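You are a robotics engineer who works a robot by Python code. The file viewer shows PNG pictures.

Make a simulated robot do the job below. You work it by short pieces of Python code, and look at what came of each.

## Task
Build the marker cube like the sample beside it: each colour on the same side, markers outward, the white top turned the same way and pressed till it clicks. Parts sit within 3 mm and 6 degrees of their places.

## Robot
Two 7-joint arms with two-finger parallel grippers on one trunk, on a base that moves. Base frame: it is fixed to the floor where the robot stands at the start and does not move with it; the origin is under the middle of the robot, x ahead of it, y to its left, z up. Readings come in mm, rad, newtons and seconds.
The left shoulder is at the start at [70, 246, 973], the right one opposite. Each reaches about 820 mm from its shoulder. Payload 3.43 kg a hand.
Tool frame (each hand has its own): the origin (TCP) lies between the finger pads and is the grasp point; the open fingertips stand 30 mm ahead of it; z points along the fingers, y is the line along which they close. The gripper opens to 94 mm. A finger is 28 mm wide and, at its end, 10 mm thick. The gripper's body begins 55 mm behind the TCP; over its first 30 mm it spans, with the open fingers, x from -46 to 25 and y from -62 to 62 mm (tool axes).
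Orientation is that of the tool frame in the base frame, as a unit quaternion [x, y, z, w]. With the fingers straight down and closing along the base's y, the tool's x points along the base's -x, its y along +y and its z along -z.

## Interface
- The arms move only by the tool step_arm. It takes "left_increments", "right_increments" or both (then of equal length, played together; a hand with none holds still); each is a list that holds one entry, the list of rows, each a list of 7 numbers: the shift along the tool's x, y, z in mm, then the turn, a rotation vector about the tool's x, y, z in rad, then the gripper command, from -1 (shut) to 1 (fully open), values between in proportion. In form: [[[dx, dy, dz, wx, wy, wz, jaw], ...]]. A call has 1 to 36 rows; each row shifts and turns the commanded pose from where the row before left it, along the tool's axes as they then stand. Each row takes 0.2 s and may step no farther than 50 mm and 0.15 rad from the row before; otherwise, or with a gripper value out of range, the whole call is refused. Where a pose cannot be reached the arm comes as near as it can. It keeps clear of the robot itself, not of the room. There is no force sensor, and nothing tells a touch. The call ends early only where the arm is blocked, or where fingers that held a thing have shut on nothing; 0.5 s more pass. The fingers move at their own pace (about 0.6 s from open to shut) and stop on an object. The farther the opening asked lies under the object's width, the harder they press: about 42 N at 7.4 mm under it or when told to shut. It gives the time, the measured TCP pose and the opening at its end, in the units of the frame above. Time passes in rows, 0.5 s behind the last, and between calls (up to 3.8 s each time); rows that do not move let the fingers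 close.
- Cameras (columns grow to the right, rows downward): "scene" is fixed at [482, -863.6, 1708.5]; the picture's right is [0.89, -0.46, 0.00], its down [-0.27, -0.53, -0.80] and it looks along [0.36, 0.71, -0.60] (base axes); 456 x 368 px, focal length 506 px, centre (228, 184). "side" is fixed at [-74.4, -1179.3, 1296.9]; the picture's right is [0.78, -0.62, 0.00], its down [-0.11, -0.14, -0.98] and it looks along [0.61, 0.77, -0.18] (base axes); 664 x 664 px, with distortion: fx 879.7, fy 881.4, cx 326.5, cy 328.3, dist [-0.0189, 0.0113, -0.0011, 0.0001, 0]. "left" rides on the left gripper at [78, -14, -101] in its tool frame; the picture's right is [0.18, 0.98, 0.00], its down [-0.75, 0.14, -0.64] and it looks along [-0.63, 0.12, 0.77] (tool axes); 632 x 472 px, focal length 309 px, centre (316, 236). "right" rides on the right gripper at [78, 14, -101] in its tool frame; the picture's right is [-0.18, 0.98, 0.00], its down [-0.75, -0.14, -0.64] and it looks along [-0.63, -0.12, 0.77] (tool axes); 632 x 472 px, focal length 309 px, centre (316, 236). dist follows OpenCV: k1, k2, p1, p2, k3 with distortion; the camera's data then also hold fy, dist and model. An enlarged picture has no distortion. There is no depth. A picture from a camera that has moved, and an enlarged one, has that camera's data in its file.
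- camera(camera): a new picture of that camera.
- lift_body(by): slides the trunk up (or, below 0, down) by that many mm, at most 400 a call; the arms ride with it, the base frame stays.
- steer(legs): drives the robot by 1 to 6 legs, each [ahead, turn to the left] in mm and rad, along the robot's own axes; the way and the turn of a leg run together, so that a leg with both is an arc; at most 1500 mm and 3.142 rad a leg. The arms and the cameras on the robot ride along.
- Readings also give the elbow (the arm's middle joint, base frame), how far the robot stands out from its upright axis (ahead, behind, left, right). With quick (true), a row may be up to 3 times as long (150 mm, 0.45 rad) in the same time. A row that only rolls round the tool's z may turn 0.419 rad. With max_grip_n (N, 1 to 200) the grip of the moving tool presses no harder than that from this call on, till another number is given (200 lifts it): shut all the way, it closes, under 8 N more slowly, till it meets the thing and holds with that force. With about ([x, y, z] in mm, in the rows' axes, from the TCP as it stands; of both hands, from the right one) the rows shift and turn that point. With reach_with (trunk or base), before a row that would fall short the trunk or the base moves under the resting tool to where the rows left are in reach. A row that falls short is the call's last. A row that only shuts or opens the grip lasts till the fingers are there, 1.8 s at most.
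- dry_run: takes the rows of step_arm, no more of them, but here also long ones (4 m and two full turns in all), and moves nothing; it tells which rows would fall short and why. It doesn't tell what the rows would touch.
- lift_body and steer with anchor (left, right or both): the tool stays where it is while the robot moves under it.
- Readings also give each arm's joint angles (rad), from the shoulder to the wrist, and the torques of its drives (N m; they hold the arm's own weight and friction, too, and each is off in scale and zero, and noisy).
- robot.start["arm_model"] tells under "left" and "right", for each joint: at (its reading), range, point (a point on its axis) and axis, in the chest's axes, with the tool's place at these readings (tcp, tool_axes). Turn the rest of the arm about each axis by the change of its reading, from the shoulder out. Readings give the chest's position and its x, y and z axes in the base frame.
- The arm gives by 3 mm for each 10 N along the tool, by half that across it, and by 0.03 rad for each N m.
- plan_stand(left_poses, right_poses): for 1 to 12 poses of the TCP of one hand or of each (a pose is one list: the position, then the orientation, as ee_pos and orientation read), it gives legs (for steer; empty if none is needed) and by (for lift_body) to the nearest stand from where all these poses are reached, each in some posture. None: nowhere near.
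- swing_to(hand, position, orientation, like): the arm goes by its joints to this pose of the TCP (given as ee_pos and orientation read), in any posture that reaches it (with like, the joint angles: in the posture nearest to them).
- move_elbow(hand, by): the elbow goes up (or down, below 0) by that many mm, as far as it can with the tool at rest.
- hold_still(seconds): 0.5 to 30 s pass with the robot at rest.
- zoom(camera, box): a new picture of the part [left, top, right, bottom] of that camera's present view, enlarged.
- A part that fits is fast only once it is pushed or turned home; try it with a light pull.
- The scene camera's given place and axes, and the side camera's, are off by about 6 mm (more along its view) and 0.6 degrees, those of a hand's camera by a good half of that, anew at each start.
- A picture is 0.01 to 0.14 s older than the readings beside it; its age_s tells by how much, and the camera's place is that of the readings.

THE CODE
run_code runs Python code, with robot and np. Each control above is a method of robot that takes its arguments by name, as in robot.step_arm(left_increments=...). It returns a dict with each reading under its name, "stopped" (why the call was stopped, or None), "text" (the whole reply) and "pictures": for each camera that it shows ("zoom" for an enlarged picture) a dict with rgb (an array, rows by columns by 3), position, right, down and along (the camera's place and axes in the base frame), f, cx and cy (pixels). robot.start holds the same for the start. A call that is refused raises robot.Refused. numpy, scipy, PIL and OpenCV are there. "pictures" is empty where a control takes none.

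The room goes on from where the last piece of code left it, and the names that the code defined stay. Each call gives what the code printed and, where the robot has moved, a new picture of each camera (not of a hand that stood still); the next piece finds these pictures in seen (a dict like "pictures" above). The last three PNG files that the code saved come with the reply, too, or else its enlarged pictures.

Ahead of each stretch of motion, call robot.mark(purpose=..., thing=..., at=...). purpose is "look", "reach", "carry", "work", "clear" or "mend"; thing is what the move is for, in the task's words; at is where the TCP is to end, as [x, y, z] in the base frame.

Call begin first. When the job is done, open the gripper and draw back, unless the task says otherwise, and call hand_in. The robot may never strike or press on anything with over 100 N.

Request:
begin()

```text
The code runs in /workdir/runs/start0.
t: 0.0
left_ee_pos: [265.3, 127.8, 1165.5]
left_orientation: [0.001, 1.0, 0.0, 0.0]
left_gripper_width: 93.7
left_joint angles: [2.787, 0.679, 1.433, 1.758, 1.602, 2.595, -2.95]
left_joint torques: [8.91, -1.73, 3.4, -8.05, 0.0, -0.05, -0.02]
left_elbow: [159.2, 402.8, 1202.3]
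right_ee_pos: [480.5, -184.0, 1200.3]
right_orientation: [-0.001, 1.0, 0.0, 0.0]
right_gripper_width: 93.9
right_joint angles: [2.813, 0.066, 0.367, 0.892, 0.84, -2.557, 1.286]
right_joint torques: [12.38, 1.7, 1.1, -6.57, -0.13, -0.11, 0.08]
right_elbow: [190.0, -252.9, 1240.8]
trunk travel left (down, up): [-553.0, 287.0]
robot x, y, heading: [1.3, -1.5, -0.006]
stands out: [535.0, 272.0, 474.0, 321.0]
chest position: [0.2, 0.6, 973.5]
chest axes: [[1.0, 0.0, -0.0001], [0.0, 1.0, 0.0], [0.0001, 0.0, 1.0]]
at 0 s; pictures: scene, right, left, side
```

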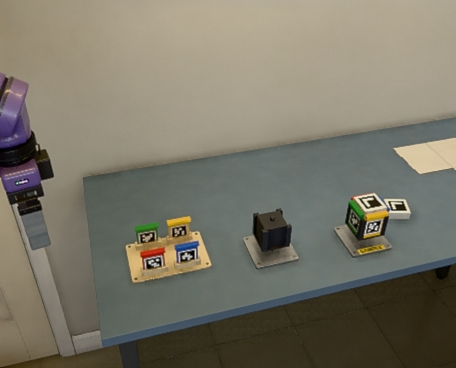

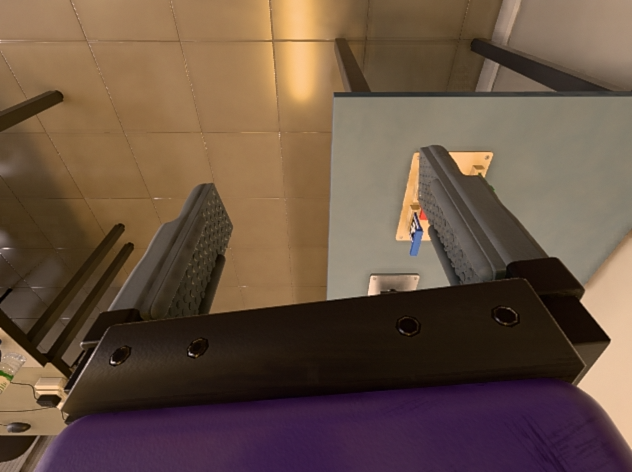

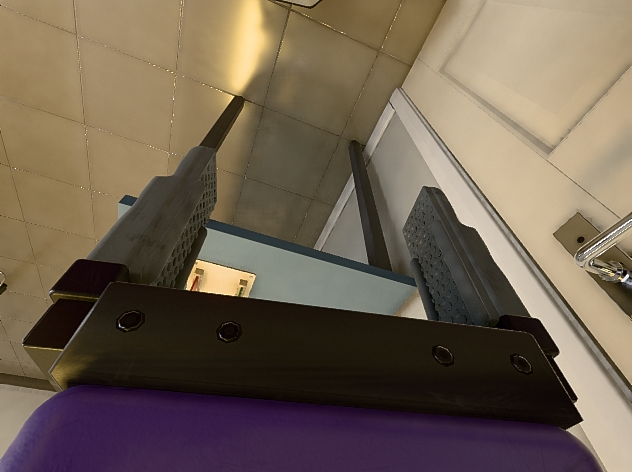

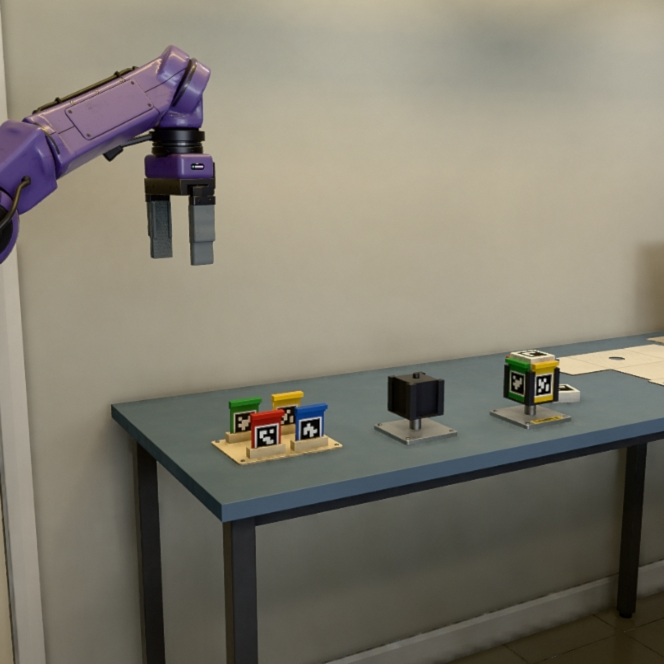

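```python
from PIL import Image
import json
print(robot.start.keys())
print(json.dumps(robot.start['arm_model'],default=lambda o:np.array(o).tolist())[:3500])
for k,p in robot.start['pictures'].items():
    print(k,{a:b for a,b in p.items() if a!='rgb'})
def save(p,n): Image.fromarray(np.array(p['rgb']).astype(np.uint8)).save(n)
Z={}
def zoom(cam,box,n):
    r=robot.zoom(camera=cam,box=box); p=r['pictures']['zoom']; Z[n]=p; save(p,n+'.png'); print(n,p['rgb'].shape,{a:b for a,b in p.items() if a!='rgb'}); return p
zoom('scene',[115,200,225,290],'sc_rack');zoom('scene',[235,195,310,275],'sc_core');zoom('scene',[328,180,418,265],'sc_samp')
```

```text
dict_keys(['stopped', 'text', 't', 'left_ee_pos', 'left_orientation', 'left_gripper_width', 'left_joint angles', 'left_joint torques', 'left_elbow', 'right_ee_pos', 'right_orientation', 'right_gripper_width', 'right_joint angles', 'right_joint torques', 'right_elbow', 'trunk travel left (down, up)', 'robot x, y, heading', 'stands out', 'chest position', 'chest axes', 'pictures', 'arm_model'])
{"left": {"at": [2.78764, 0.67946, 1.43292, 1.75824, 1.60221, 2.5953, -2.94926], "range": [[-1.15192, 2.96706], [-0.40143, 2.56563], [-2.56563, 2.56563], [0.03491, 2.51327], [-2.86234, 2.86234], [-2.86234, 2.86234], [-3.00197, 3.00197]], "point": [[69.9, 177.0, 0.1], [69.9, 246.3, 0.1], [93.3, 300.8, 63.5], [158.2, 405.3, 227.3], [198.8, 325.8, 293.3], [264.4, 127.0, 382.2], [264.4, 127.0, 327.2]], "axis": [[0.0, -1.0, 0.0], [-0.938, 0.0, 0.3465], [-0.2696, -0.6283, -0.7298], [0.8992, 0.107, -0.4243], [-0.2884, 0.8742, -0.3908], [0.1651, 0.8501, 0.5], [-0.0001, 0.0002, 1.0]], "slides": [false, false, false, false, false, false, false], "tcp": [264.4, 127.0, 192.2], "tool_axes": [[-1.0, -0.0005, -0.0001], [-0.0005, 1.0, -0.0002], [0.0001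, -0.0002, -1.0]]}, "right": {"at": [2.81312, 0.06702, 0.36617, 0.89186, 0.84003, -2.55778, 1.28701], "range": [[-1.15192, 2.96706], [-0.40143, 2.56563], [-2.56563, 2.56563], [0.03491, 2.51327], [-2.86234, 2.86234], [-2.86234, 2.86234], [-3.00197, 3.00197]], "point": [[69.9, -177.1, 0.1], [69.9, -246.3, 0.1], [97.8, -252.1, 82.1], [189.5, -255.1, 265.3], [276.2, -238.1, 332.5], [480.0, -184.4, 418.1], [480.1, -184.4, 363.1]], "axis": [[0.0, -1.0, 0.0], [0.9466, 0.0, -0.3225], [0.3218, -0.0671, 0.9444], [-0.3187, 0.9316, 0.1747], [0.8959, 0.2359, 0.3764], [0.8318, -0.2422, -0.4994], [0.001, 0.0003, -1.0]], "slides": [false, false, false, false, false, false, false], "tcp": [480.2, -184.4, 228.1], "tool_axes": [[-1.0, -0.0002, -0.001], [-0.0002, 1.0, 0.0003], [0.001, 0.0003, -1.0]]}}
scene {'position': array([ 482. , -863.6, 1708.5]), 'right': array([ 0.8903, -0.4554,  0.    ]), 'down': array([-0.2732, -0.5341, -0.8001]), 'along': array([ 0.3644,  0.7123, -0.5999]), 'f': 505.5, 'cx': 228.0, 'cy': 184.0, 'age_s': 0.035}
right {'position': array([ 403.5, -168.4, 1301.1]), 'right': array([1.833e-01, 9.830e-01, 5.000e-04]), 'down': array([ 0.7532, -0.1407,  0.6425]), 'along': array([ 0.6317, -0.1173, -0.7662]), 'f': 309.3, 'cx': 316.0, 'cy': 236.0, 'age_s': 0.021}
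left {'position': array([ 188.4,  113. , 1263.7]), 'right': array([-1.852e-01,  9.827e-01,  4.000e-04]), 'down': array([0.7545, 0.142 , 0.6407]), 'along': array([ 0.6296,  0.1189, -0.7678]), 'f': 309.3, 'cx': 316.0, 'cy': 236.0, 'age_s': 0.038}
side {'position': array([  -74.4, -1179.3,  1296.9]), 'right': array([ 0.7817, -0.6236,  0.    ]), 'down': array([-0.1105, -0.1385, -0.9842]), 'along': array([ 0.6137,  0.7694, -0.1772]), 'f': 879.7, 'cx': 326.5, 'cy': 328.3, 'fy': 881.4, 'dist': array([-0.0189,  0.0113, -0.0011,  0.0001,  0.    ]), 'model': 'radial', 'age_s': 0.045}
sc_rack (368, 456, 3) {'position': array([ 482. , -863.6, 1708.5]), 'right': array([ 0.8903, -0.4554,  0.    ]), 'down': array([-0.2732, -0.5341, -0.8001]), 'along': array([ 0.3644,  0.7123, -0.5999]), 'f': 2067.1, 'cx': 465.2, 'cy': -65.4, 'age_s': 0.035}
sc_core (368, 456, 3) {'position': array([ 482. , -863.6, 1708.5]), 'right': array([ 0.8903, -0.4554,  0.    ]), 'down': array([-0.2732, -0.5341, -0.8001]), 'along': array([ 0.3644,  0.7123, -0.5999]), 'f': 2325.5, 'cx': 23.3, 'cy': -50.6, 'age_s': 0.035}
sc_samp (368, 456, 3) {'position': array([ 482. , -863.6, 1708.5]), 'right': array([ 0.8903, -0.4554,  0.    ]), 'down': array([-0.2732, -0.5341, -0.8001]), 'along': array([ 0.3644,  0.7123, -0.5999]), 'f': 2188.7, 'cx': -399.8, 'cy': 17.3, 'age_s': 0.035}
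at 0 s; pictures: sc_rack.png, sc_core.png, sc_samp.png
```

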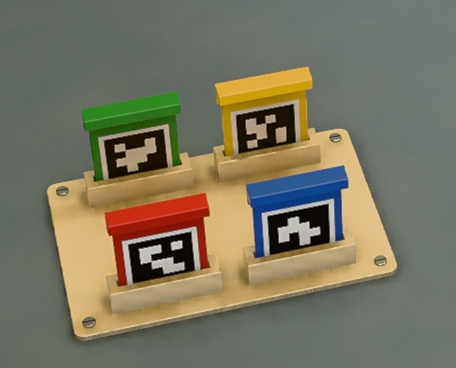

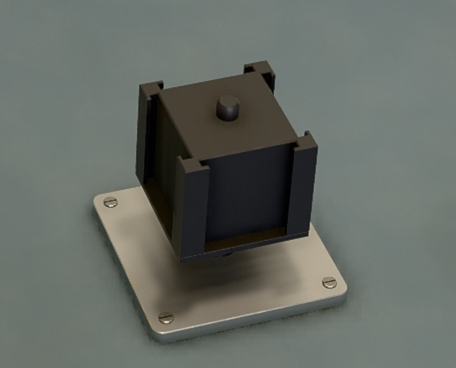

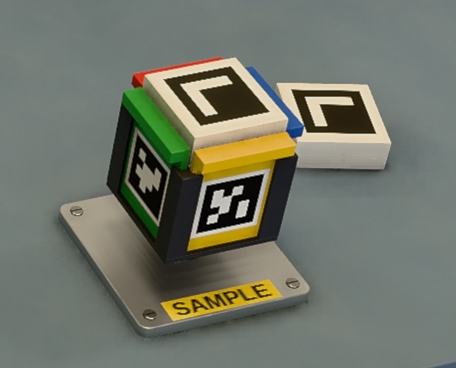

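```python
zoom('side',[205,355,350,500],'si_rack');zoom('side',[362,345,472,455],'si_core');zoom('side',[482,333,592,443],'si_samp')
```

```text
si_rack (664, 664, 3) {'position': array([  -74.4, -1179.3,  1296.9]), 'right': array([ 0.7817, -0.6236,  0.    ]), 'down': array([-0.1105, -0.1385, -0.9842]), 'along': array([ 0.6137,  0.7694, -0.1772]), 'f': 4020.8, 'cx': 556.2, 'cy': -121.5, 'age_s': 0.045}
si_core (664, 664, 3) {'position': array([  -74.4, -1179.3,  1296.9]), 'right': array([ 0.7817, -0.6236,  0.    ]), 'down': array([-0.1105, -0.1385, -0.9842]), 'along': array([ 0.6137,  0.7694, -0.1772]), 'f': 5301.0, 'cx': -214.0, 'cy': -99.9, 'age_s': 0.045}
si_samp (664, 664, 3) {'position': array([  -74.4, -1179.3,  1296.9]), 'right': array([ 0.7817, -0.6236,  0.    ]), 'down': array([-0.1105, -0.1385, -0.9842]), 'along': array([ 0.6137,  0.7694, -0.1772]), 'f': 5285.2, 'cx': -934.7, 'cy': -27.1, 'age_s': 0.045}
at 0 s; pictures: si_rack.png, si_core.png, si_samp.png
```

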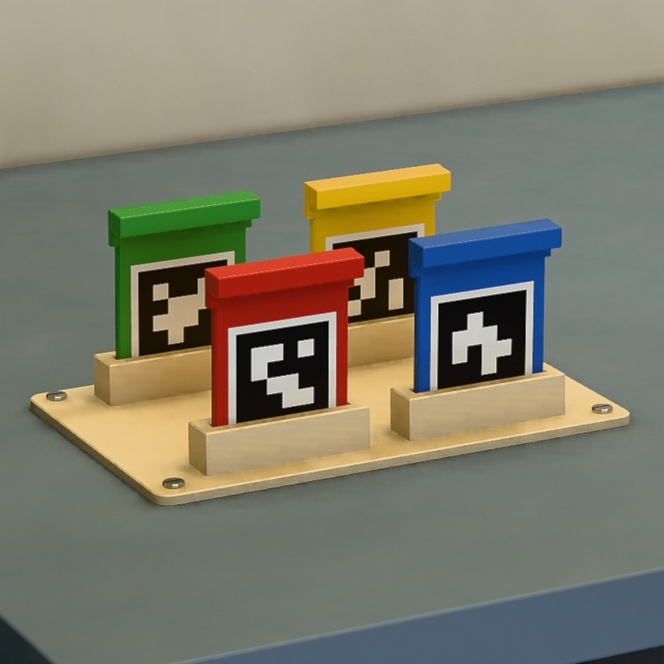

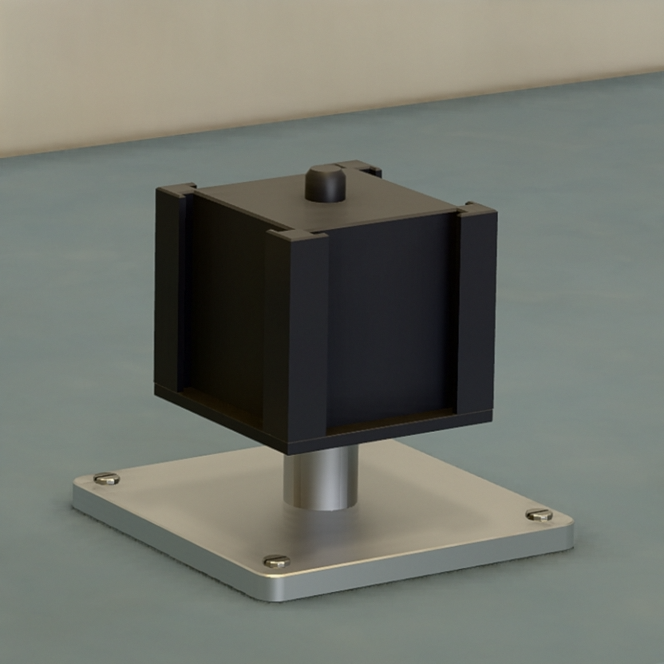

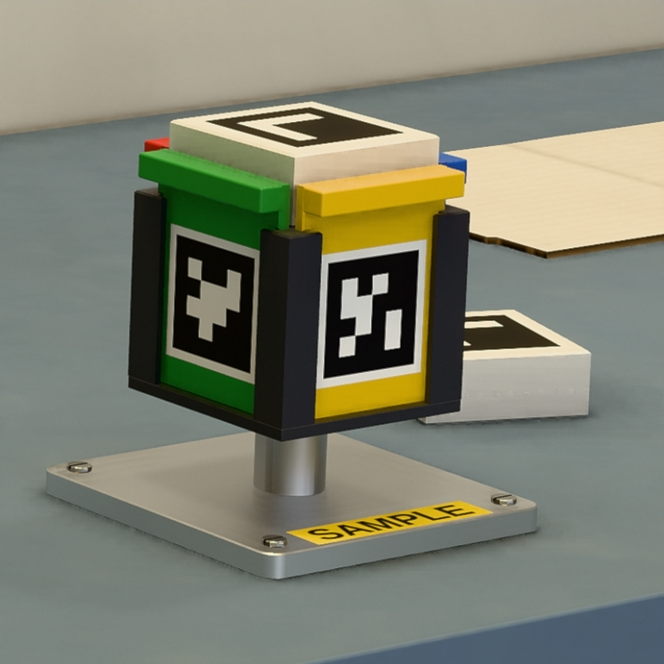

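```python
np.set_printoptions(precision=2,suppress=True,linewidth=150)
def ray(p,u,v):
    d=np.array(p['along'])+np.array(p['right'])*(u-p['cx'])/p['f']+np.array(p['down'])*(v-p['cy'])/p.get('fy',p['f'])
    return np.array(p['position'],float),d/np.linalg.norm(d)
def tri(*obs):
    A=np.zeros((3,3));b=np.zeros(3);R=[]
    for p,u,v in obs:
        if isinstance(p,str):p=Z[p]
        o,d=ray(p,u,v);M=np.eye(3)-np.outer(d,d);A+=M;b+=M@o;R.append((o,M))
    x=np.linalg.solve(A,b)
    return x,[round(float(np.linalg.norm(M@(x-o))),1) for o,M in R]
def proj(p,X):
    if isinstance(p,str):p=Z[p]
    d=np.array(X,float)-p['position']
    z=d@p['along']
    return np.stack([p['cx']+p['f']*(d@p['right'])/z,p['cy']+p.get('fy',p['f'])*(d@p['down'])/z],-1)
def onz(p,u,v,z):
    if isinstance(p,str):p=Z[p]
    o,d=ray(p,u,v);return o+d*(z-o[2])/d[2]
pts={
'rack RL':('rack',62,190,56,396),'rack FL':('rack',89,322,173,483),'rack FR':('rack',380,260,602,409),
'core RL':('core',110,202,106,479),'core FL':('core',166,317,277,561),'core FR':('core',329,283,539,514),
'samp RL':('samp',77,211,79,467),'samp FL':('samp',150,315,275,541),'samp FR':('samp',292,284,503,498),
'peg':('core',228,101,325,168),
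'coretop FL':('core',184,172,292,239),'coretop FR':('core',318,146,498,210),'coretop RL':('core',138,85,156,188),'coretop RR':('core',266,61,356,160),
'corebot FL':('core',181,263,287,454),'corebot FR':('core',308,236,493,420),
'red top FL':('rack',107,213,217,269),'red top FR':('rack',208,199,364,253),
'blue top FL':('rack',249,188,422,239),'blue top FR':('rack',348,172,563,224),
'green top FL':('rack',84,116,120,210),'green top FR':('rack',180,99,260,196),
'yellow top FL':('rack',217,89,316,183),'yellow top FR':('rack',312,73,451,169),
'stop FL':('samp',192,137,294,158),'stop FR':('samp',287,118,440,138),'stop RL':('samp',145,76,170,121),'stop RR':('samp',236,58,314,102),
'top FR':('samp',391,143,591,354),'top RR':('samp',368,85,514,309)}
P={}
for k,(n,a,b,c,d) in pts.items():
    x,e=tri(('sc_'+n,a,b),('si_'+n,c,d));P[k]=x;print(k,x,e)
```

```text
rack RL [674.09  50.03 843.86] [3.8, 3.8]
rack FL [654.37 -58.22 843.41] [3.5, 3.5]
rack FR [818.64 -91.4  845.85] [3.3, 3.3]
core RL [938.95 -65.3  852.17] [3.7, 3.7]
core FL [ 923.79 -152.83  851.65] [3.2, 3.2]
core FR [1009.38 -171.75  853.71] [3.3, 3.3]
samp RL [1159.22 -141.09  856.13] [3.7, 3.7]
samp FL [1143.52 -228.75  855.63] [3.0, 3.0]
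samp FR [1227.56 -247.2   858.05] [3.0, 3.0]
peg [ 974.24 -118.68  950.49] [4.0, 4.0]
coretop FL [ 933.88 -146.22  941.29] [3.3, 3.3]
coretop FR [1001.81 -160.33  942.03] [3.6, 3.6]
coretop RL [945.93 -77.93 941.18] [3.9, 3.9]
coretop RR [1013.33  -92.23  942.37] [4.2, 4.2]
corebot FL [ 934.94 -145.47  878.73] [3.9, 3.9]
corebot FR [1001.84 -159.98  880.27] [3.3, 3.3]
red top FL [674.63 -55.61 916.17] [2.5, 2.5]
red top FR [727.35 -69.84 915.8 ] [2.8, 2.8]
blue top FL [749.81 -74.03 917.92] [2.9, 2.9]
blue top FR [803.84 -86.36 916.98] [2.8, 2.8]
green top FL [687.87  25.13 917.56] [3.9, 3.9]
green top FR [742.62  15.47 915.97] [3.7, 3.7]
yellow top FL [764.17  10.62 918.6 ] [3.3, 3.3]
yellow top FR [819.46   0.16 917.26] [3.5, 3.5]
stop FL [1161.21 -215.54  966.47] [2.7, 2.7]
stop FR [1215.68 -226.73  967.2 ] [2.8, 2.8]
stop RL [1170.53 -162.61  967.42] [3.9, 3.9]
stop RR [1224.41 -173.91  968.38] [3.6, 3.6]
top FR [1348.47 -191.42  872.39] [3.1, 3.1]
top RR [1372.65 -144.48  874.44] [3.7, 3.7]
at 0 s; pictures: none, as the robot has not moved
```

```python
S=robot.start['pictures']
print('FL',tri((S['scene'],103,337),(S['side'],222,504)),'RL',tri((S['scene'],83,177),(S['side'],111,405)))
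for z in (830,840):
    print(z,'edge',onz(S['scene'],103,337,z),onz(S['scene'],455,256,z),onz(S['side'],222,504,z),onz(S['side'],663,422,z),'hand',onz(S['right'],333,97,z),onz(S['right'],327,298,z))
for u,v in [(60,97),(122,228),(130,247),(341,41),(476,44)]:
    print((u,v),onz(S['right'],u,v,0))
for u,v in [(240,98),(355,143),(397,90),(2,288)]:
    print('L',(u,v),onz(S['left'],u,v,0))
zoom('right',[0,60,240,472],'r_left');zoom('right',[340,130,520,310],'r_rack');zoom('scene',[355,185,420,230],'sc_top')
```

```text
FL (array([ 544.16, -172.26,  834.07]), [2.8, 2.8]) RL (array([646.09, 400.43, 837.39]), [4.8, 4.8])
830 edge [ 546.22 -171.65  830.  ] [1374.56 -332.31  830.  ] [ 549.33 -159.12  830.  ] [1418.21 -324.22  830.  ] hand [ 538.94 -168.42  830.  ] [ 986.8 -250.1  830. ]
840 edge [ 545.49 -179.52  840.  ] [1364.4  -338.35  840.  ] [ 535.97 -180.97  840.  ] [1386.25 -342.54  840.  ] hand [ 536.07 -168.42  840.  ] [ 974.42 -248.37  840.  ]
(60, 97) [  577.95 -1238.12     0.  ]
(122, 228) [ 1229.63 -1381.59     0.  ]
(130, 247) [ 1362.74 -1416.64     0.  ]
(341, 41) [ 594.19 -111.9     0.  ]
(476, 44) [692.78 366.15   0.  ]
L (240, 98) [ 594.31 -109.96    0.  ]
L (355, 143) [687.6  376.31   0.  ]
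L (397, 90) [454.04 478.16   0.  ]
L (2, 288) [ 1995.42 -1522.58     0.  ]
r_left (472, 632, 3) {'position': array([ 403.5, -168.4, 1301.1]), 'right': array([0.18, 0.98, 0.  ]), 'down': array([ 0.75, -0.14,  0.64]), 'along': array([ 0.63, -0.12, -0.77]), 'f': 354.4, 'cx': 362.0, 'cy': 201.6, 'age_s': 0.021}
r_rack (472, 632, 3) {'position': array([ 403.5, -168.4, 1301.1]), 'right': array([0.18, 0.98, 0.  ]), 'down': array([ 0.75, -0.14,  0.64]), 'along': array([ 0.63, -0.12, -0.77]), 'f': 811.2, 'cx': 17.1, 'cy': 278.0, 'age_s': 0.021}
sc_top (368, 456, 3) {'position': array([ 482. , -863.6, 1708.5]), 'right': array([ 0.89, -0.46,  0.  ]), 'down': array([-0.27, -0.53, -0.8 ]), 'along': array([ 0.36,  0.71, -0.6 ]), 'f': 3546.5, 'cx': -891.0, 'cy': 19.1, 'age_s': 0.035}
at 0 s; pictures: r_left.png, r_rack.png, sc_top.png
```

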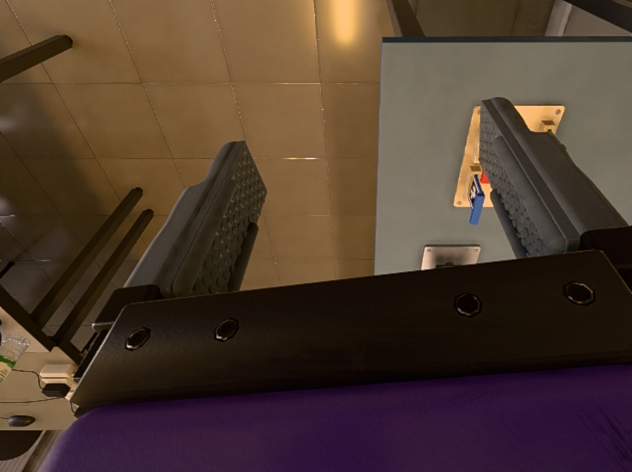

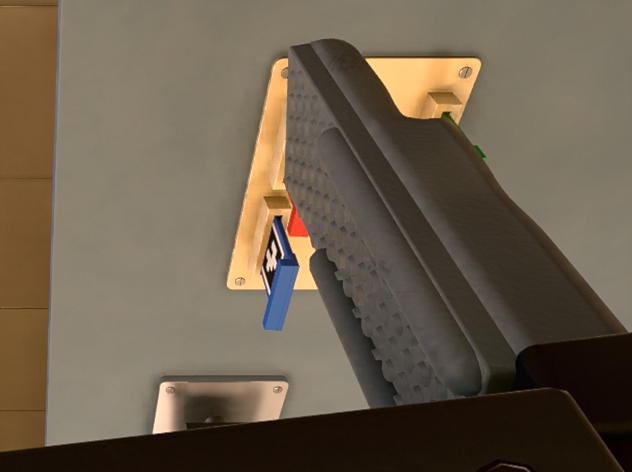

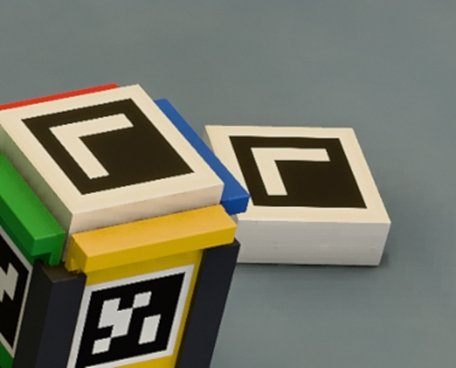

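```python
from scipy.spatial.transform import Rotation as Rot
from scipy.optimize import least_squares
AM=robot.start['arm_model']
def fk(h,q):
    m=AM[h];R=np.eye(3);t=np.zeros(3);ps=[];ax=[]
    for i in range(7):
        a=np.array(m['axis'][i]);a=a/np.linalg.norm(a);p=np.array(m['point'][i])
        ps.append(R@p+t);ax.append(R@a)
        Ri=Rot.from_rotvec(a*(q[i]-m['at'][i])).as_matrix()
        t=R@(p-Ri@p)+t;R=R@Ri
    return R@np.array(m['tcp'])+t,R@np.array(m['tool_axes']).T,np.array(ps),np.array(ax)
def Rdown(yaw): return Rot.from_euler('z',yaw).as_matrix()@np.diag([-1.,1,-1])
def track(h,q,p1,R1,n=40,rv=None):
    q=np.array(q,float);p0,R0,_,_=fk(h,q);rg=np.array(AM[h]['range'])
    if rv is None: rv=Rot.from_matrix(R1@R0.T).as_rotvec()
    for k in range(1,n+1):
        pt=p0+(np.array(p1)-p0)*k/n;Rt=Rot.from_rotvec(np.array(rv)*k/n).as_matrix()@R0
        for it in range(4):
            p,R,ps,ax=fk(h,q)
            J=np.vstack([np.cross(ax,p-ps).T/300,ax.T])
            e=np.r_[(pt-p)/300,Rot.from_matrix(Rt@R.T).as_rotvec()]
            q=q+J.T@np.linalg.solve(J@J.T+1e-5*np.eye(6),e)
    return q
C0=np.array([974,-119.]);th=np.radians(-11.3);U=np.array([np.cos(th),np.sin(th)]);N=np.array([-U[1],U[0]])
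def un(X): d=np.array(X)[:2]-C0;return np.array([d@U,d@N])
for c in ['red','blue','green','yellow']: print(c,un((P[c+' top FL']+P[c+' top FR'])/2))
print('top',un([1336,-155]),'sample',un((P['stop FL']+P['stop RR'])/2))
su,sn=170,-520
def ch(u,n,z):return np.array([n-sn,-(u-su),z-973.5])
q=AM['left']['at']
for name,pp in [('yellow',ch(-203,90,945)),('core',ch(0,-33,1050)),('corelow',ch(0,-33,980)),('blue',ch(-200,5,945)),('green',ch(-280,90,945)),('core',ch(0,33,980))]:
    q=track('left',q,pp,Rdown(0));print(name,pp,q,fk('left',q)[2][3])
q=AM['right']['at']
for name,pp in [('top',ch(362,35,890)),('core',ch(0,0,1030)),('core',ch(0,0,990))]:
    q=track('right',q,pp,Rdown(0));print(name,pp,q,fk('right',q)[2][3])
```

```text
red [-278.74    1.69]
blue [-200.95   -0.58]
green [-281.04   85.89]
yellow [-203.02   86.28]
top [362.04  35.63] sample [229.41 -31.38]
yellow [610.  373.  -28.5] [ 2.14  0.69  1.02  0.99  1.32  2.06 -3.64] [279.74 411.77 115.36]
core [487.  170.   76.5] [ 2.39  0.61  1.22  1.48  1.41  2.24 -3.12] [249.77 390.36 177.84]
corelow [487.  170.    6.5] [ 2.27  0.7   1.25  1.65  1.4   2.07 -2.95] [259.68 411.81 146.01]
blue [525.  370.  -28.5] [ 2.33  1.    1.    1.5   1.24  2.09 -3.44] [210.53 475.9  110.56]
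green [610.  450.  -28.5] [ 2.11  0.71  0.96  0.79  1.31  2.09 -3.88] [280.4  416.27 107.32]
core [553.  170.    6.5] [ 2.19  0.54  1.21  1.34  1.38  2.07 -3.11] [289.29 371.22 144.89]
top [ 555.  -192.   -83.5] [ 2.55  0.15  0.3   1.49  0.06 -1.33  0.69] [ 252.97 -279.86  223.87]
core [520.  170.   56.5] [ 6.71 -1.31  5.48 -4.73  1.08 -5.37  2.2 ] [ 90.62  27.73 -95.77]
core [520.  170.   16.5] [ 5.37 -2.66  3.94 -5.77  0.34 -8.33  1.54] [277.12 -92.91 135.17]
at 0 s; pictures: none, as the robot has not moved
```

```python
su,sn,lift=100,-490,170
def ch(u,n,z):return np.array([n-sn,-(u-su),z-973.5-lift])
q=AM['left']['at'];y=0
for name,pp,yw in [('yellow',ch(-203,90,935),90),('core',ch(0,-33,1050),90),('corelow',ch(0,-33,980),90),('blue',ch(-200,5,935),90),('core',ch(33,0,1050),180),('red',ch(-280,5,935),90),('core',ch(0,33,980),180),('core',ch(0,33,980),270),('green',ch(-280,90,935),270),('core',ch(-33,0,980),180)]:
    q=track('left',q,pp,Rdown(np.radians(yw)));print(name,pp,q,fk('left',q)[2][3])
q=AM['right']['at']
for name,pp,yw in [('top',ch(362,35,890),-15),('core',ch(0,0,1030),0),('core',ch(0,0,990),0)]:
    q=track('right',q,pp,Rdown(np.radians(yw)));print(name,pp,q,fk('right',q)[2][3])
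goal=np.r_[C0+su*U+sn*N,th+np.pi/2]
def sim(legs):
    x=np.zeros(3);out=[]
    for a,t in legs:
        for k in range(50):
            x=x+[a/50*np.cos(x[2]+t/100),a/50*np.sin(x[2]+t/100),t/50];out.append(x)
    return np.array(out)
def mk(v): return [[90,-1.25],[v[0],0],[480,1.25+th],[v[1],0],[170,np.pi/2]]
s=least_squares(lambda v:sim(mk(v))[-1,:2]-goal[:2],[200,400]);legs=mk(s.x);o=sim(legs)
print(goal,legs,np.linalg.norm(o[:,:2]-[540,-170],axis=1).min());print(o[::25])
print(onz(S['side'],628,615,0))
```

```text
yellow [ 580.   303.  -208.5] [ 1.84  0.83  1.12  1.41  1.31  1.63 -1.54] [280.91 441.64  44.96]
core [457.  100.  -93.5] [ 2.04  0.63  1.32  1.85  1.36  1.83 -0.99] [296.59 394.77 106.23]
corelow [ 457.   100.  -163.5] [ 1.91  0.64  1.27  1.89  1.29  1.68 -0.89] [307.54 396.69  74.98]
blue [ 495.   300.  -208.5] [ 1.94  1.08  1.08  1.83  1.21  1.64 -1.36] [224.64 488.68  44.85]
core [490.   67.  -93.5] [1.93 0.5  1.41 1.66 1.28 1.9  0.52] [322.98 358.2   90.25]
red [ 495.   380.  -208.5] [ 1.99  1.22  1.03  1.75  1.18  1.67 -1.59] [189.91 508.96  36.2 ]
core [ 523.   100.  -163.5] [1.81 0.54 1.35 1.61 1.22 1.77 0.48] [326.94 371.03  55.51]
core [ 523.   100.  -163.5] [1.71 0.56 1.48 1.61 1.09 1.87 2.02] [329.32 374.17  32.52]
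green [ 580.   380.  -208.5] [1.68 0.97 1.35 1.33 1.12 1.76 1.38] [257.71 468.15  14.47]
core [ 490.   133.  -163.5] [1.82 0.7  1.35 1.8  1.19 1.78 0.51] [303.84 411.19  52.84]
top [ 525.  -262.  -253.5] [ 2.34  0.22  0.13  1.69 -0.18 -0.81  0.71] [ 293.89 -306.54  175.92]
core [ 490.   100.  -113.5] [ 2.41 -0.37  0.65  1.19  0.19 -1.38  1.19] [ 262.35 -123.65  180.75]
core [ 490.   100.  -153.5] [ 2.36 -0.4   0.62  1.22  0.15 -1.28  1.16] [ 270.24 -117.47  167.37]
[ 976.05 -619.1     1.37] [[90, -1.25], [np.float64(298.04055645624874), 0], [480, np.float64(1.0527777945246408)], [np.float64(349.8389276872005), 0], [170, 1.5707963267948966]] 409.55003292485725
[[   1.8    -0.02   -0.03]
 [  43.57  -14.68   -0.65]
 [  70.21  -54.95   -1.25]
 [ 117.2  -196.37   -1.25]
 [ 165.43 -341.21   -1.23]
 [ 300.37 -536.34   -0.7 ]
 [ 512.51 -636.84   -0.2 ]
 [ 684.04 -671.12   -0.2 ]
 [ 852.05 -704.63   -0.17]
 [ 932.77 -686.      0.62]]
[2130.83  152.24    0.  ]
at 0 s; pictures: none, as the robot has not moved
```

```python
su,sn,lift=85,-495,170
goal=np.r_[C0+su*U+sn*N,th+np.pi/2]
s=least_squares(lambda v:sim(mk(v))[-1,:2]-goal[:2],[200,400]);legs=[[float(a),float(b)] for a,b in mk(s.x)]
lp=goal[:2]+265*N-128*U
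robot.mark(purpose="reach",thing="marker cube parts on the table",at=[float(lp[0]),float(lp[1]),1335.])
r=robot.lift_body(by=lift);print(r['text'])
r=robot.steer(legs=legs);print(r['text']);print(goal)
ST=r
```

```text
t: 2.4
left_ee_pos: [263.7, 127.0, 1334.1]
left_orientation: [0.0, 1.0, 0.0, 0.0]
left_gripper_width: 93.7
left_joint angles: [2.784, 0.682, 1.435, 1.763, 1.602, 2.592, -2.944]
left_joint torques: [8.11, -1.56, 3.43, -7.7, 0.04, -0.06, -0.04]
left_elbow: [160.4, 406.0, 1372.1]
right_ee_pos: [481.4, -184.6, 1369.1]
right_orientation: [-0.002, 1.0, 0.0, 0.0]
right_gripper_width: 93.9
right_joint angles: [2.813, 0.068, 0.367, 0.897, 0.834, -2.55, 1.281]
right_joint torques: [12.41, 2.31, 0.59, -6.49, 0.05, -0.24, 0.17]
right_elbow: [188.8, -253.4, 1405.8]
trunk travel left (down, up): [-723.0, 117.0]
robot x, y, heading: [1.3, -1.5, -0.006]
stands out: [535.0, 272.0, 475.0, 321.0]
chest position: [0.6, 0.3, 1143.7]
chest axes: [[1.0, 0.0, 0.0003], [0.0, 1.0, 0.0001], [-0.0003, -0.0001, 1.0]]
t: 16.1
left_ee_pos: [879.5, -361.4, 1334.2]
left_orientation: [-0.645, 0.764, 0.0, -0.001]
left_gripper_width: 93.7
left_joint angles: [2.786, 0.681, 1.435, 1.759, 1.602, 2.594, -2.946]
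left_joint torques: [8.81, -2.6, 3.26, -8.1, -0.03, -0.04, -0.06]
left_elbow: [584.5, -417.1, 1371.4]
right_ee_pos: [1221.9, -200.6, 1371.4]
right_orientation: [-0.644, 0.765, 0.001, 0.0]
right_gripper_width: 93.9
right_joint angles: [2.815, 0.066, 0.365, 0.894, 0.841, -2.559, 1.286]
right_joint torques: [12.36, 2.01, 0.73, -6.59, -0.11, -0.07, 0.09]
right_elbow: [1243.0, -498.7, 1407.2]
trunk travel left (down, up): [-722.0, 118.0]
robot x, y, heading: [955.6, -644.2, 1.4]
stands out: [535.0, 272.0, 474.0, 321.0]
chest position: [958.5, -643.8, 1143.0]
chest axes: [[0.1681, 0.9858, -0.0001], [-0.9858, 0.1681, 0.0004], [0.0004, 0.0, 1.0]]
cut short: leg 3
[ 960.36 -621.06    1.37]
at 16 s; pictures: scene, right, left, side
```

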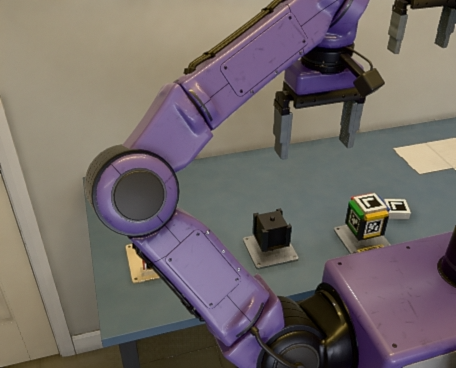

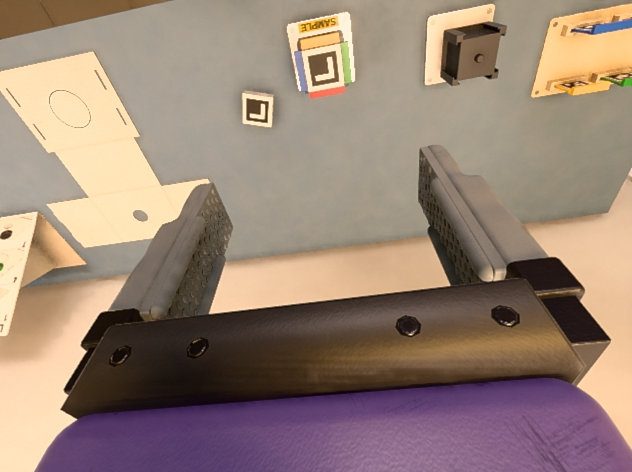

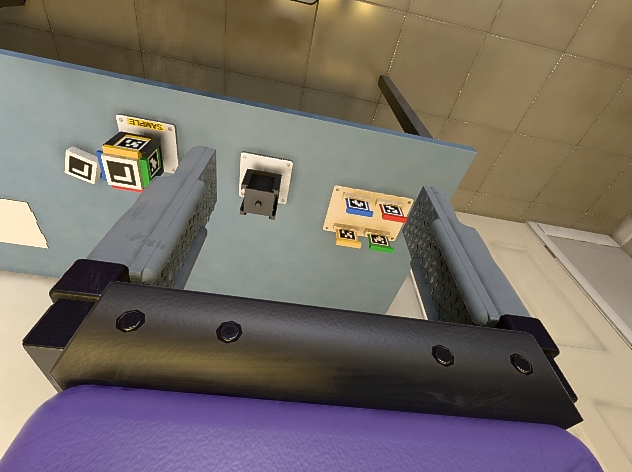

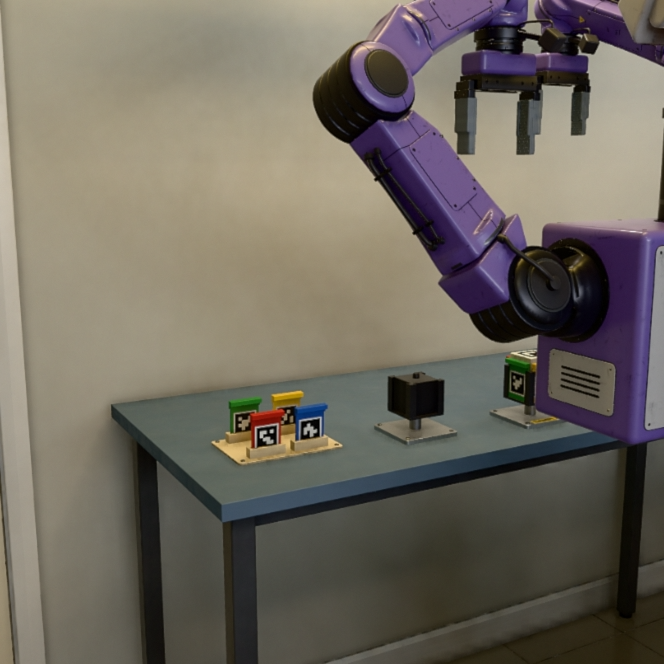

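```python
print(ST['stopped'],[k for k in ST.keys()],ST.get('cut short'))
POSE={}
def zoom(cam,box,n,show=True):
    r=robot.zoom(camera=cam,box=[int(round(b)) for b in box]); p=r['pictures']['zoom']; Z[n]=p; p['cam']=cam
    p['r']={k:v for k,v in r.items() if k!='pictures'}
    if show: save(p,n+'.png')
    return p
p=zoom('left',[315,178,421,257],'l0_rack');print(p['r']);print({a:(b.tolist() if hasattr(b,'tolist') else b) for a,b in p.items() if a not in('rgb','r')})
zoom('left',[212,146,318,225],'l0_core');zoom('right',[410,5,520,88],'r0_core')
```

```text
None ['stopped', 'text', 't', 'left_ee_pos', 'left_orientation', 'left_gripper_width', 'left_joint angles', 'left_joint torques', 'left_elbow', 'right_ee_pos', 'right_orientation', 'right_gripper_width', 'right_joint angles', 'right_joint torques', 'right_elbow', 'trunk travel left (down, up)', 'robot x, y, heading', 'stands out', 'chest position', 'chest axes', 'cut short', 'pictures'] leg 3
{'stopped': None, 'text': '5.96 times; it has an f, cx and cy of its own', '5.96 times; it has an f, cx and cy of its own': ''}
{'position': [880.3, -440.5, 1433.5], 'right': [-0.9999, -0.0165, 0.0011], 'down': [-0.012, 0.7675, 0.6409], 'along': [-0.0115, 0.6408, -0.7676], 'f': 1844.4, 'cx': 6.0, 'cy': 346.3, 'age_s': 0.038, 'cam': 'left'}
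at 16 s; pictures: l0_rack.png, l0_core.png, r0_core.png
```

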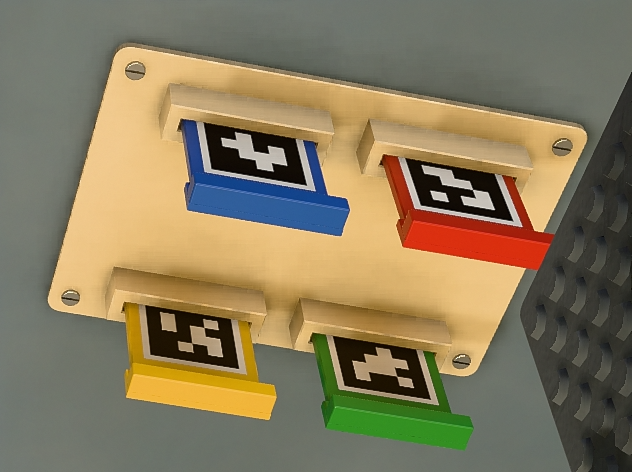

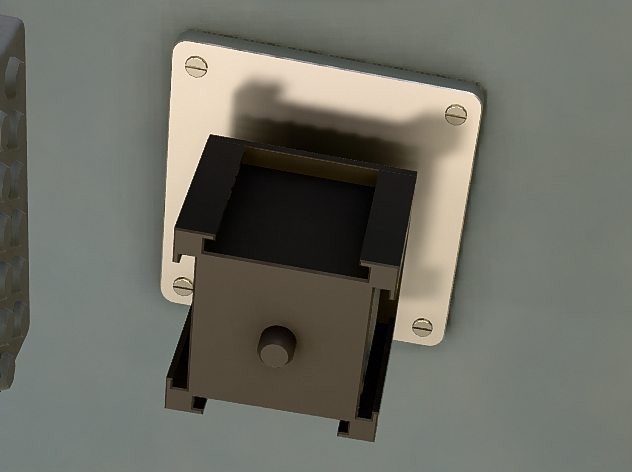

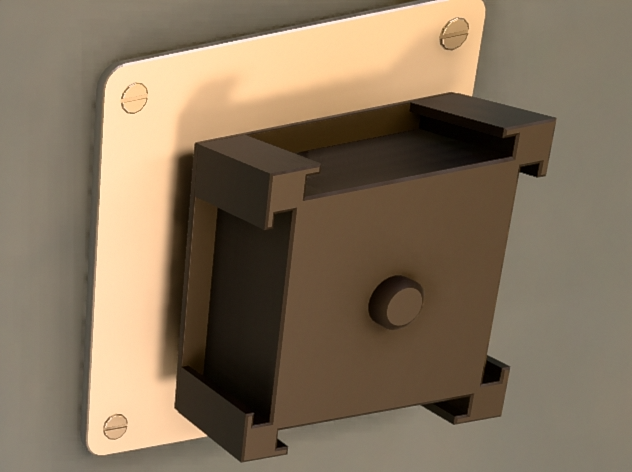

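```python
zoom('right',[262,8,386,101],'r0_samp');zoom('right',[205,70,311,149],'r0_top');zoom('left',[60,108,182,199],'l0_samp');zoom('right',[512,0,632,100],'r0_rack',show=False)
```

```text
at 16 s; pictures: r0_samp.png, r0_top.png, l0_samp.png
```

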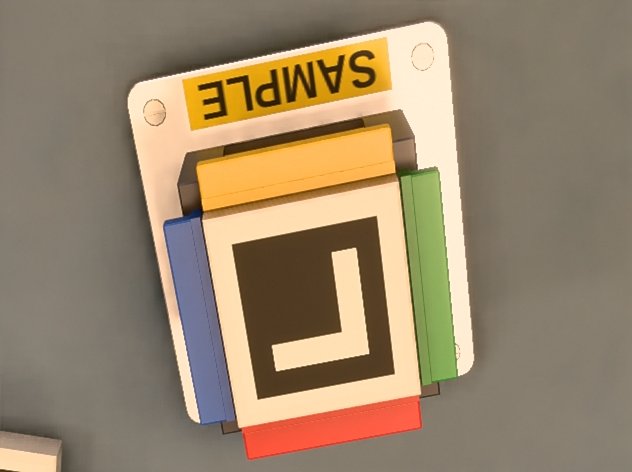

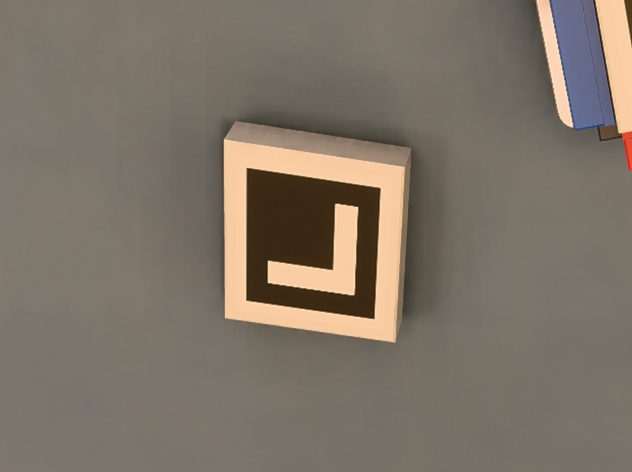

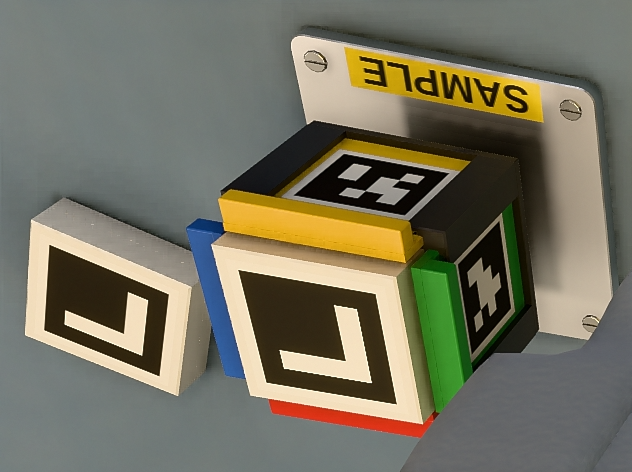

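```python
import cv2
for n in Z:
    if 'cam' not in Z[n]: Z[n]['cam']={'sc':'scene','si':'side','r_':'right'}[n[:2]]
def stop_of(n): return n.split('_')[0]
OBS=[]
for k,(n,a,b,c,d) in pts.items():
    if 'top F' in k and k.split()[0] in('red','blue','green','yellow'): continue
    OBS+= [(k,'sc_'+n,a,b),(k,'si_'+n,c,d)]
def add(img,**kw):
    for k,(u,v) in kw.items(): OBS.append((k.replace('_',' '),img,u,v))
add('sc_rack',rack_RR=(336,137))
add('l0_core',core_FR=(196,67),core_FL=(456,114),core_RL=(422,327),core_RR=(183,286),coretop_FR=(174,228),coretop_FL=(399,267),coretop_RL=(374,442),coretop_RR=(165,407),corebot_FR=(210,135),corebot_FL=(417,172),peg=(273,356))
add('r0_core',core_FR=(134,98),core_FL=(454,33),core_RR=(116,426),coretop_FR=(272,175),coretop_FL=(556,117),coretop_RL=(502,417),coretop_RR=(244,461),corebot_FR=(196,142),corebot_FL=(452,92),peg=(404,306))
add('l0_rack',rack_FR=(135,70),rack_FL=(562,146),rack_RL=(461,361),rack_RR=(70,297))
add('r_rack',rack_RL=(465,72),rack_FR=(240,281),core_FL=(170,390),core_RL=(277,389))
add('r0_samp',samp_FR=(154,112),samp_FL=(423,56),stop_FR=(203,218),stop_FL=(399,181),stop_RL=(420,396),stop_RR=(238,428))
add('l0_samp',samp_FR=(315,61),samp_FL=(570,110),samp_RL=(592,323),stop_FR=(213,245),stop_FL=(397,277),stop_RL=(422,423),stop_RR=(250,396),top_FR=(31,220),top_FL=(191,287),top_RL=(178,396),top_RR=(25,335))
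add('r0_top',top_FR=(224,139),top_FL=(405,166),top_RL=(396,342),top_RR=(225,318))
def adj(p,x):
    # x: 3 shift (camera axes, mm), 3 rotation (camera axes, rad)
    R=np.stack([p['right'],p['down'],p['along']],1);uu,_,vt=np.linalg.svd(R);R=uu@vt
    R2=R@Rot.from_rotvec(x[3:]).as_matrix()
    return dict(position=p['position']+R@x[:3],right=R2[:,0],down=R2[:,1],along=R2[:,2],f=p['f'],cx=p['cx'],cy=p['cy'],rgb=p['rgb'])
names=sorted({o[0] for o in OBS});cams=['scene','side','left','right'];stops=['r','l0','r0']
X0=np.array([tri(*[(o[1],o[2],o[3]) for o in OBS if o[0]==k])[0] for k in names])
def unpack(v):
    cm=dict(zip(cams,v[:24].reshape(4,6)));st=dict(zip(stops,v[24:24+6*len(stops)].reshape(-1,6)));X=dict(zip(names,v[24+6*len(stops):].reshape(-1,3)));return cm,st,X
def res(v):
    cm,st,X=unpack(v);o=[];cc={n:adj(Z[n],cm[Z[n]['cam']]+st.get(stop_of(n),0)) for n in {o[1] for o in OBS}}
    for k,n,u,w in OBS:o+=list((proj(cc[n],X[k])-[u,w])/1.2)
    for c in cams:o+=list(cm[c]/(np.array([4,4,7,.007,.007,.007])*(1 if c in('scene','side') else .55)))
    for s in stops:o+=list(st[s]/np.array([1,1,1,.002,.002,.002]))
    for g in('rack ','core ','samp ','coretop ','stop ','top '):
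        z=np.array([X[k][2] for k in names if k.startswith(g)]);o+=list((z-z.mean())/.2)
    o.append((X['core FL'][2]-X['samp FL'][2])/.1)
    for s in('FL','FR'):o+=list((X['coretop '+s]-X['corebot '+s])[:2]/.2)
    return np.array(o)
s=least_squares(res,np.r_[np.zeros(24+6*len(stops)),X0.ravel()],loss='soft_l1',x_scale='jac')
cm,st,X=unpack(s.x);print(s.cost,np.abs(s.fun[:2*len(OBS)]).max())
for c in cm:print(c,cm[c][:3],np.degrees(cm[c][3:]))
for c in st:print(c,st[c][:3],np.degrees(st[c][3:]))
for k in names:print(k,X[k],un(X[k]))
```

```text
18.194988238578972 1.5026879237657436
scene [ 0.16 -0.82 -2.42] [ 0.15 -0.15 -0.27]
side [-1.68  0.23  0.79] [-0.48  0.04  0.21]
left [0.14 0.34 0.58] [ 0.08 -0.16 -0.27]
right [-0.46 -0.67 -0.38] [ 0.01  0.08 -0.03]
r [ 0.03  0.12 -0.12] [-0.01  0.01  0.01]
l0 [0.03 0.07 0.04] [ 0.02 -0.04 -0.05]
r0 [-0.13 -0.26  0.1 ] [ 0.02  0.01 -0.02]
core FL [ 936.28 -134.17  831.82] [-34.01 -22.27]
core FR [1026.52 -150.46  831.8 ] [ 57.67 -20.56]
core RL [952.53 -43.72 831.78] [-35.81  69.62]
core RR [1042.84  -60.35  831.82] [56.01 71.  ]
corebot FL [ 948.04 -125.98  859.3 ] [-24.09 -11.93]
corebot FR [1018.28 -138.86  859.37] [ 47.32 -10.79]
coretop FL [ 948.06 -126.06  922.4 ] [-24.05 -12.01]
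coretop FR [1018.35 -138.84  922.4 ] [ 47.38 -10.76]
coretop RL [960.71 -55.42 922.31] [-25.49  59.74]
coretop RR [1030.75  -68.66  922.37] [45.78 60.48]
peg [989.72 -97.19 931.59] [11.14 24.47]
rack FL [658.51 -43.04 827.9 ] [-324.25   12.67]
rack FR [827.45 -73.64 827.86] [-152.6    15.76]
rack RL [678.62  67.3  827.9 ] [-326.16  124.81]
rack RR [847.7   36.38 827.89] [-154.3   127.62]
samp FL [1166.31 -206.68  831.82] [205.76 -48.3 ]
samp FR [1256.49 -223.06  831.85] [297.4  -46.68]
samp RL [1182.66 -116.43  831.81] [204.12  43.41]
stop FL [1185.98 -192.74  944.86] [222.31 -30.77]
stop FR [1242.27 -203.45  944.91] [279.61 -30.24]
stop RL [1196.98 -136.06  944.9 ] [222.    26.97]
stop RR [1253.42 -146.66  944.95] [279.43  27.63]
top FL [1332.37 -136.68  845.39] [354.89  52.89]
top FR [1382.85 -163.96  845.3 ] [409.73  36.02]
top RL [1359.7   -86.03  845.38] [371.76 107.9 ]
top RR [1410.31 -113.36  845.41] [426.75  91.02]
at 16 s; pictures: none, as the robot has not moved
```

```python
CM=cm;STP=st
def cam(n): return adj(Z[n],CM[Z[n]['cam']]+STP.get(stop_of(n),0))
C0=np.mean([X['coretop '+k] for k in('FL','FR','RL','RR')],0)[:2];th=np.radians(-10.33);U=np.array([np.cos(th),np.sin(th)]);N=np.array([-U[1],U[0]])
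def W(u,n,z):return np.r_[C0+u*U+n*N,z]
def T(X):return np.r_[un(X),X[2]]
c=cam('r0_core')
for uv in [(272,175),(319,165),(319,170),(305,174),(303,199),(296,208),(274,212),(272,226),(267,227),(556,117),(504,128),(503,133),(520,130),(516,158)]:print(uv,un(onz(c,*uv,922.4)))
def crop(n,box,k,fn,gamma=1.0):
    im=np.array(Z[n]['rgb'] if isinstance(n,str) else n).astype(np.uint8)[box[1]:box[3],box[0]:box[2]]
    im=cv2.resize(im,None,fx=k,fy=k,interpolation=cv2.INTER_CUBIC)
    im=(255*(im/255.)**gamma).astype(np.uint8);Image.fromarray(im).save(fn)
crop('r0_core',(220,90,580,260),3,'a.png',.6)
crop('l0_rack',(150,70,370,250),4,'b.png')
crop('si_rack',(380,200,580,450),4,'c.png')
```

```text
(272, 175) [ 35.68 -35.44]
(319, 165) [ 23.76 -35.63]
(319, 170) [ 23.61 -34.48]
(305, 174) [ 27.13 -34.18]
(303, 199) [ 26.92 -28.45]
(296, 208) [ 28.5  -26.65]
(274, 212) [ 34.17 -26.71]
(272, 226) [ 34.31 -23.48]
(267, 227) [ 35.6  -23.47]
(556, 117) [-35.33 -36.01]
(504, 128) [-22.53 -35.82]
(503, 133) [-22.49 -34.73]
(520, 130) [-26.72 -34.66]
(516, 158) [-26.95 -28.4 ]
at 16 s; pictures: a.png, b.png, c.png
```

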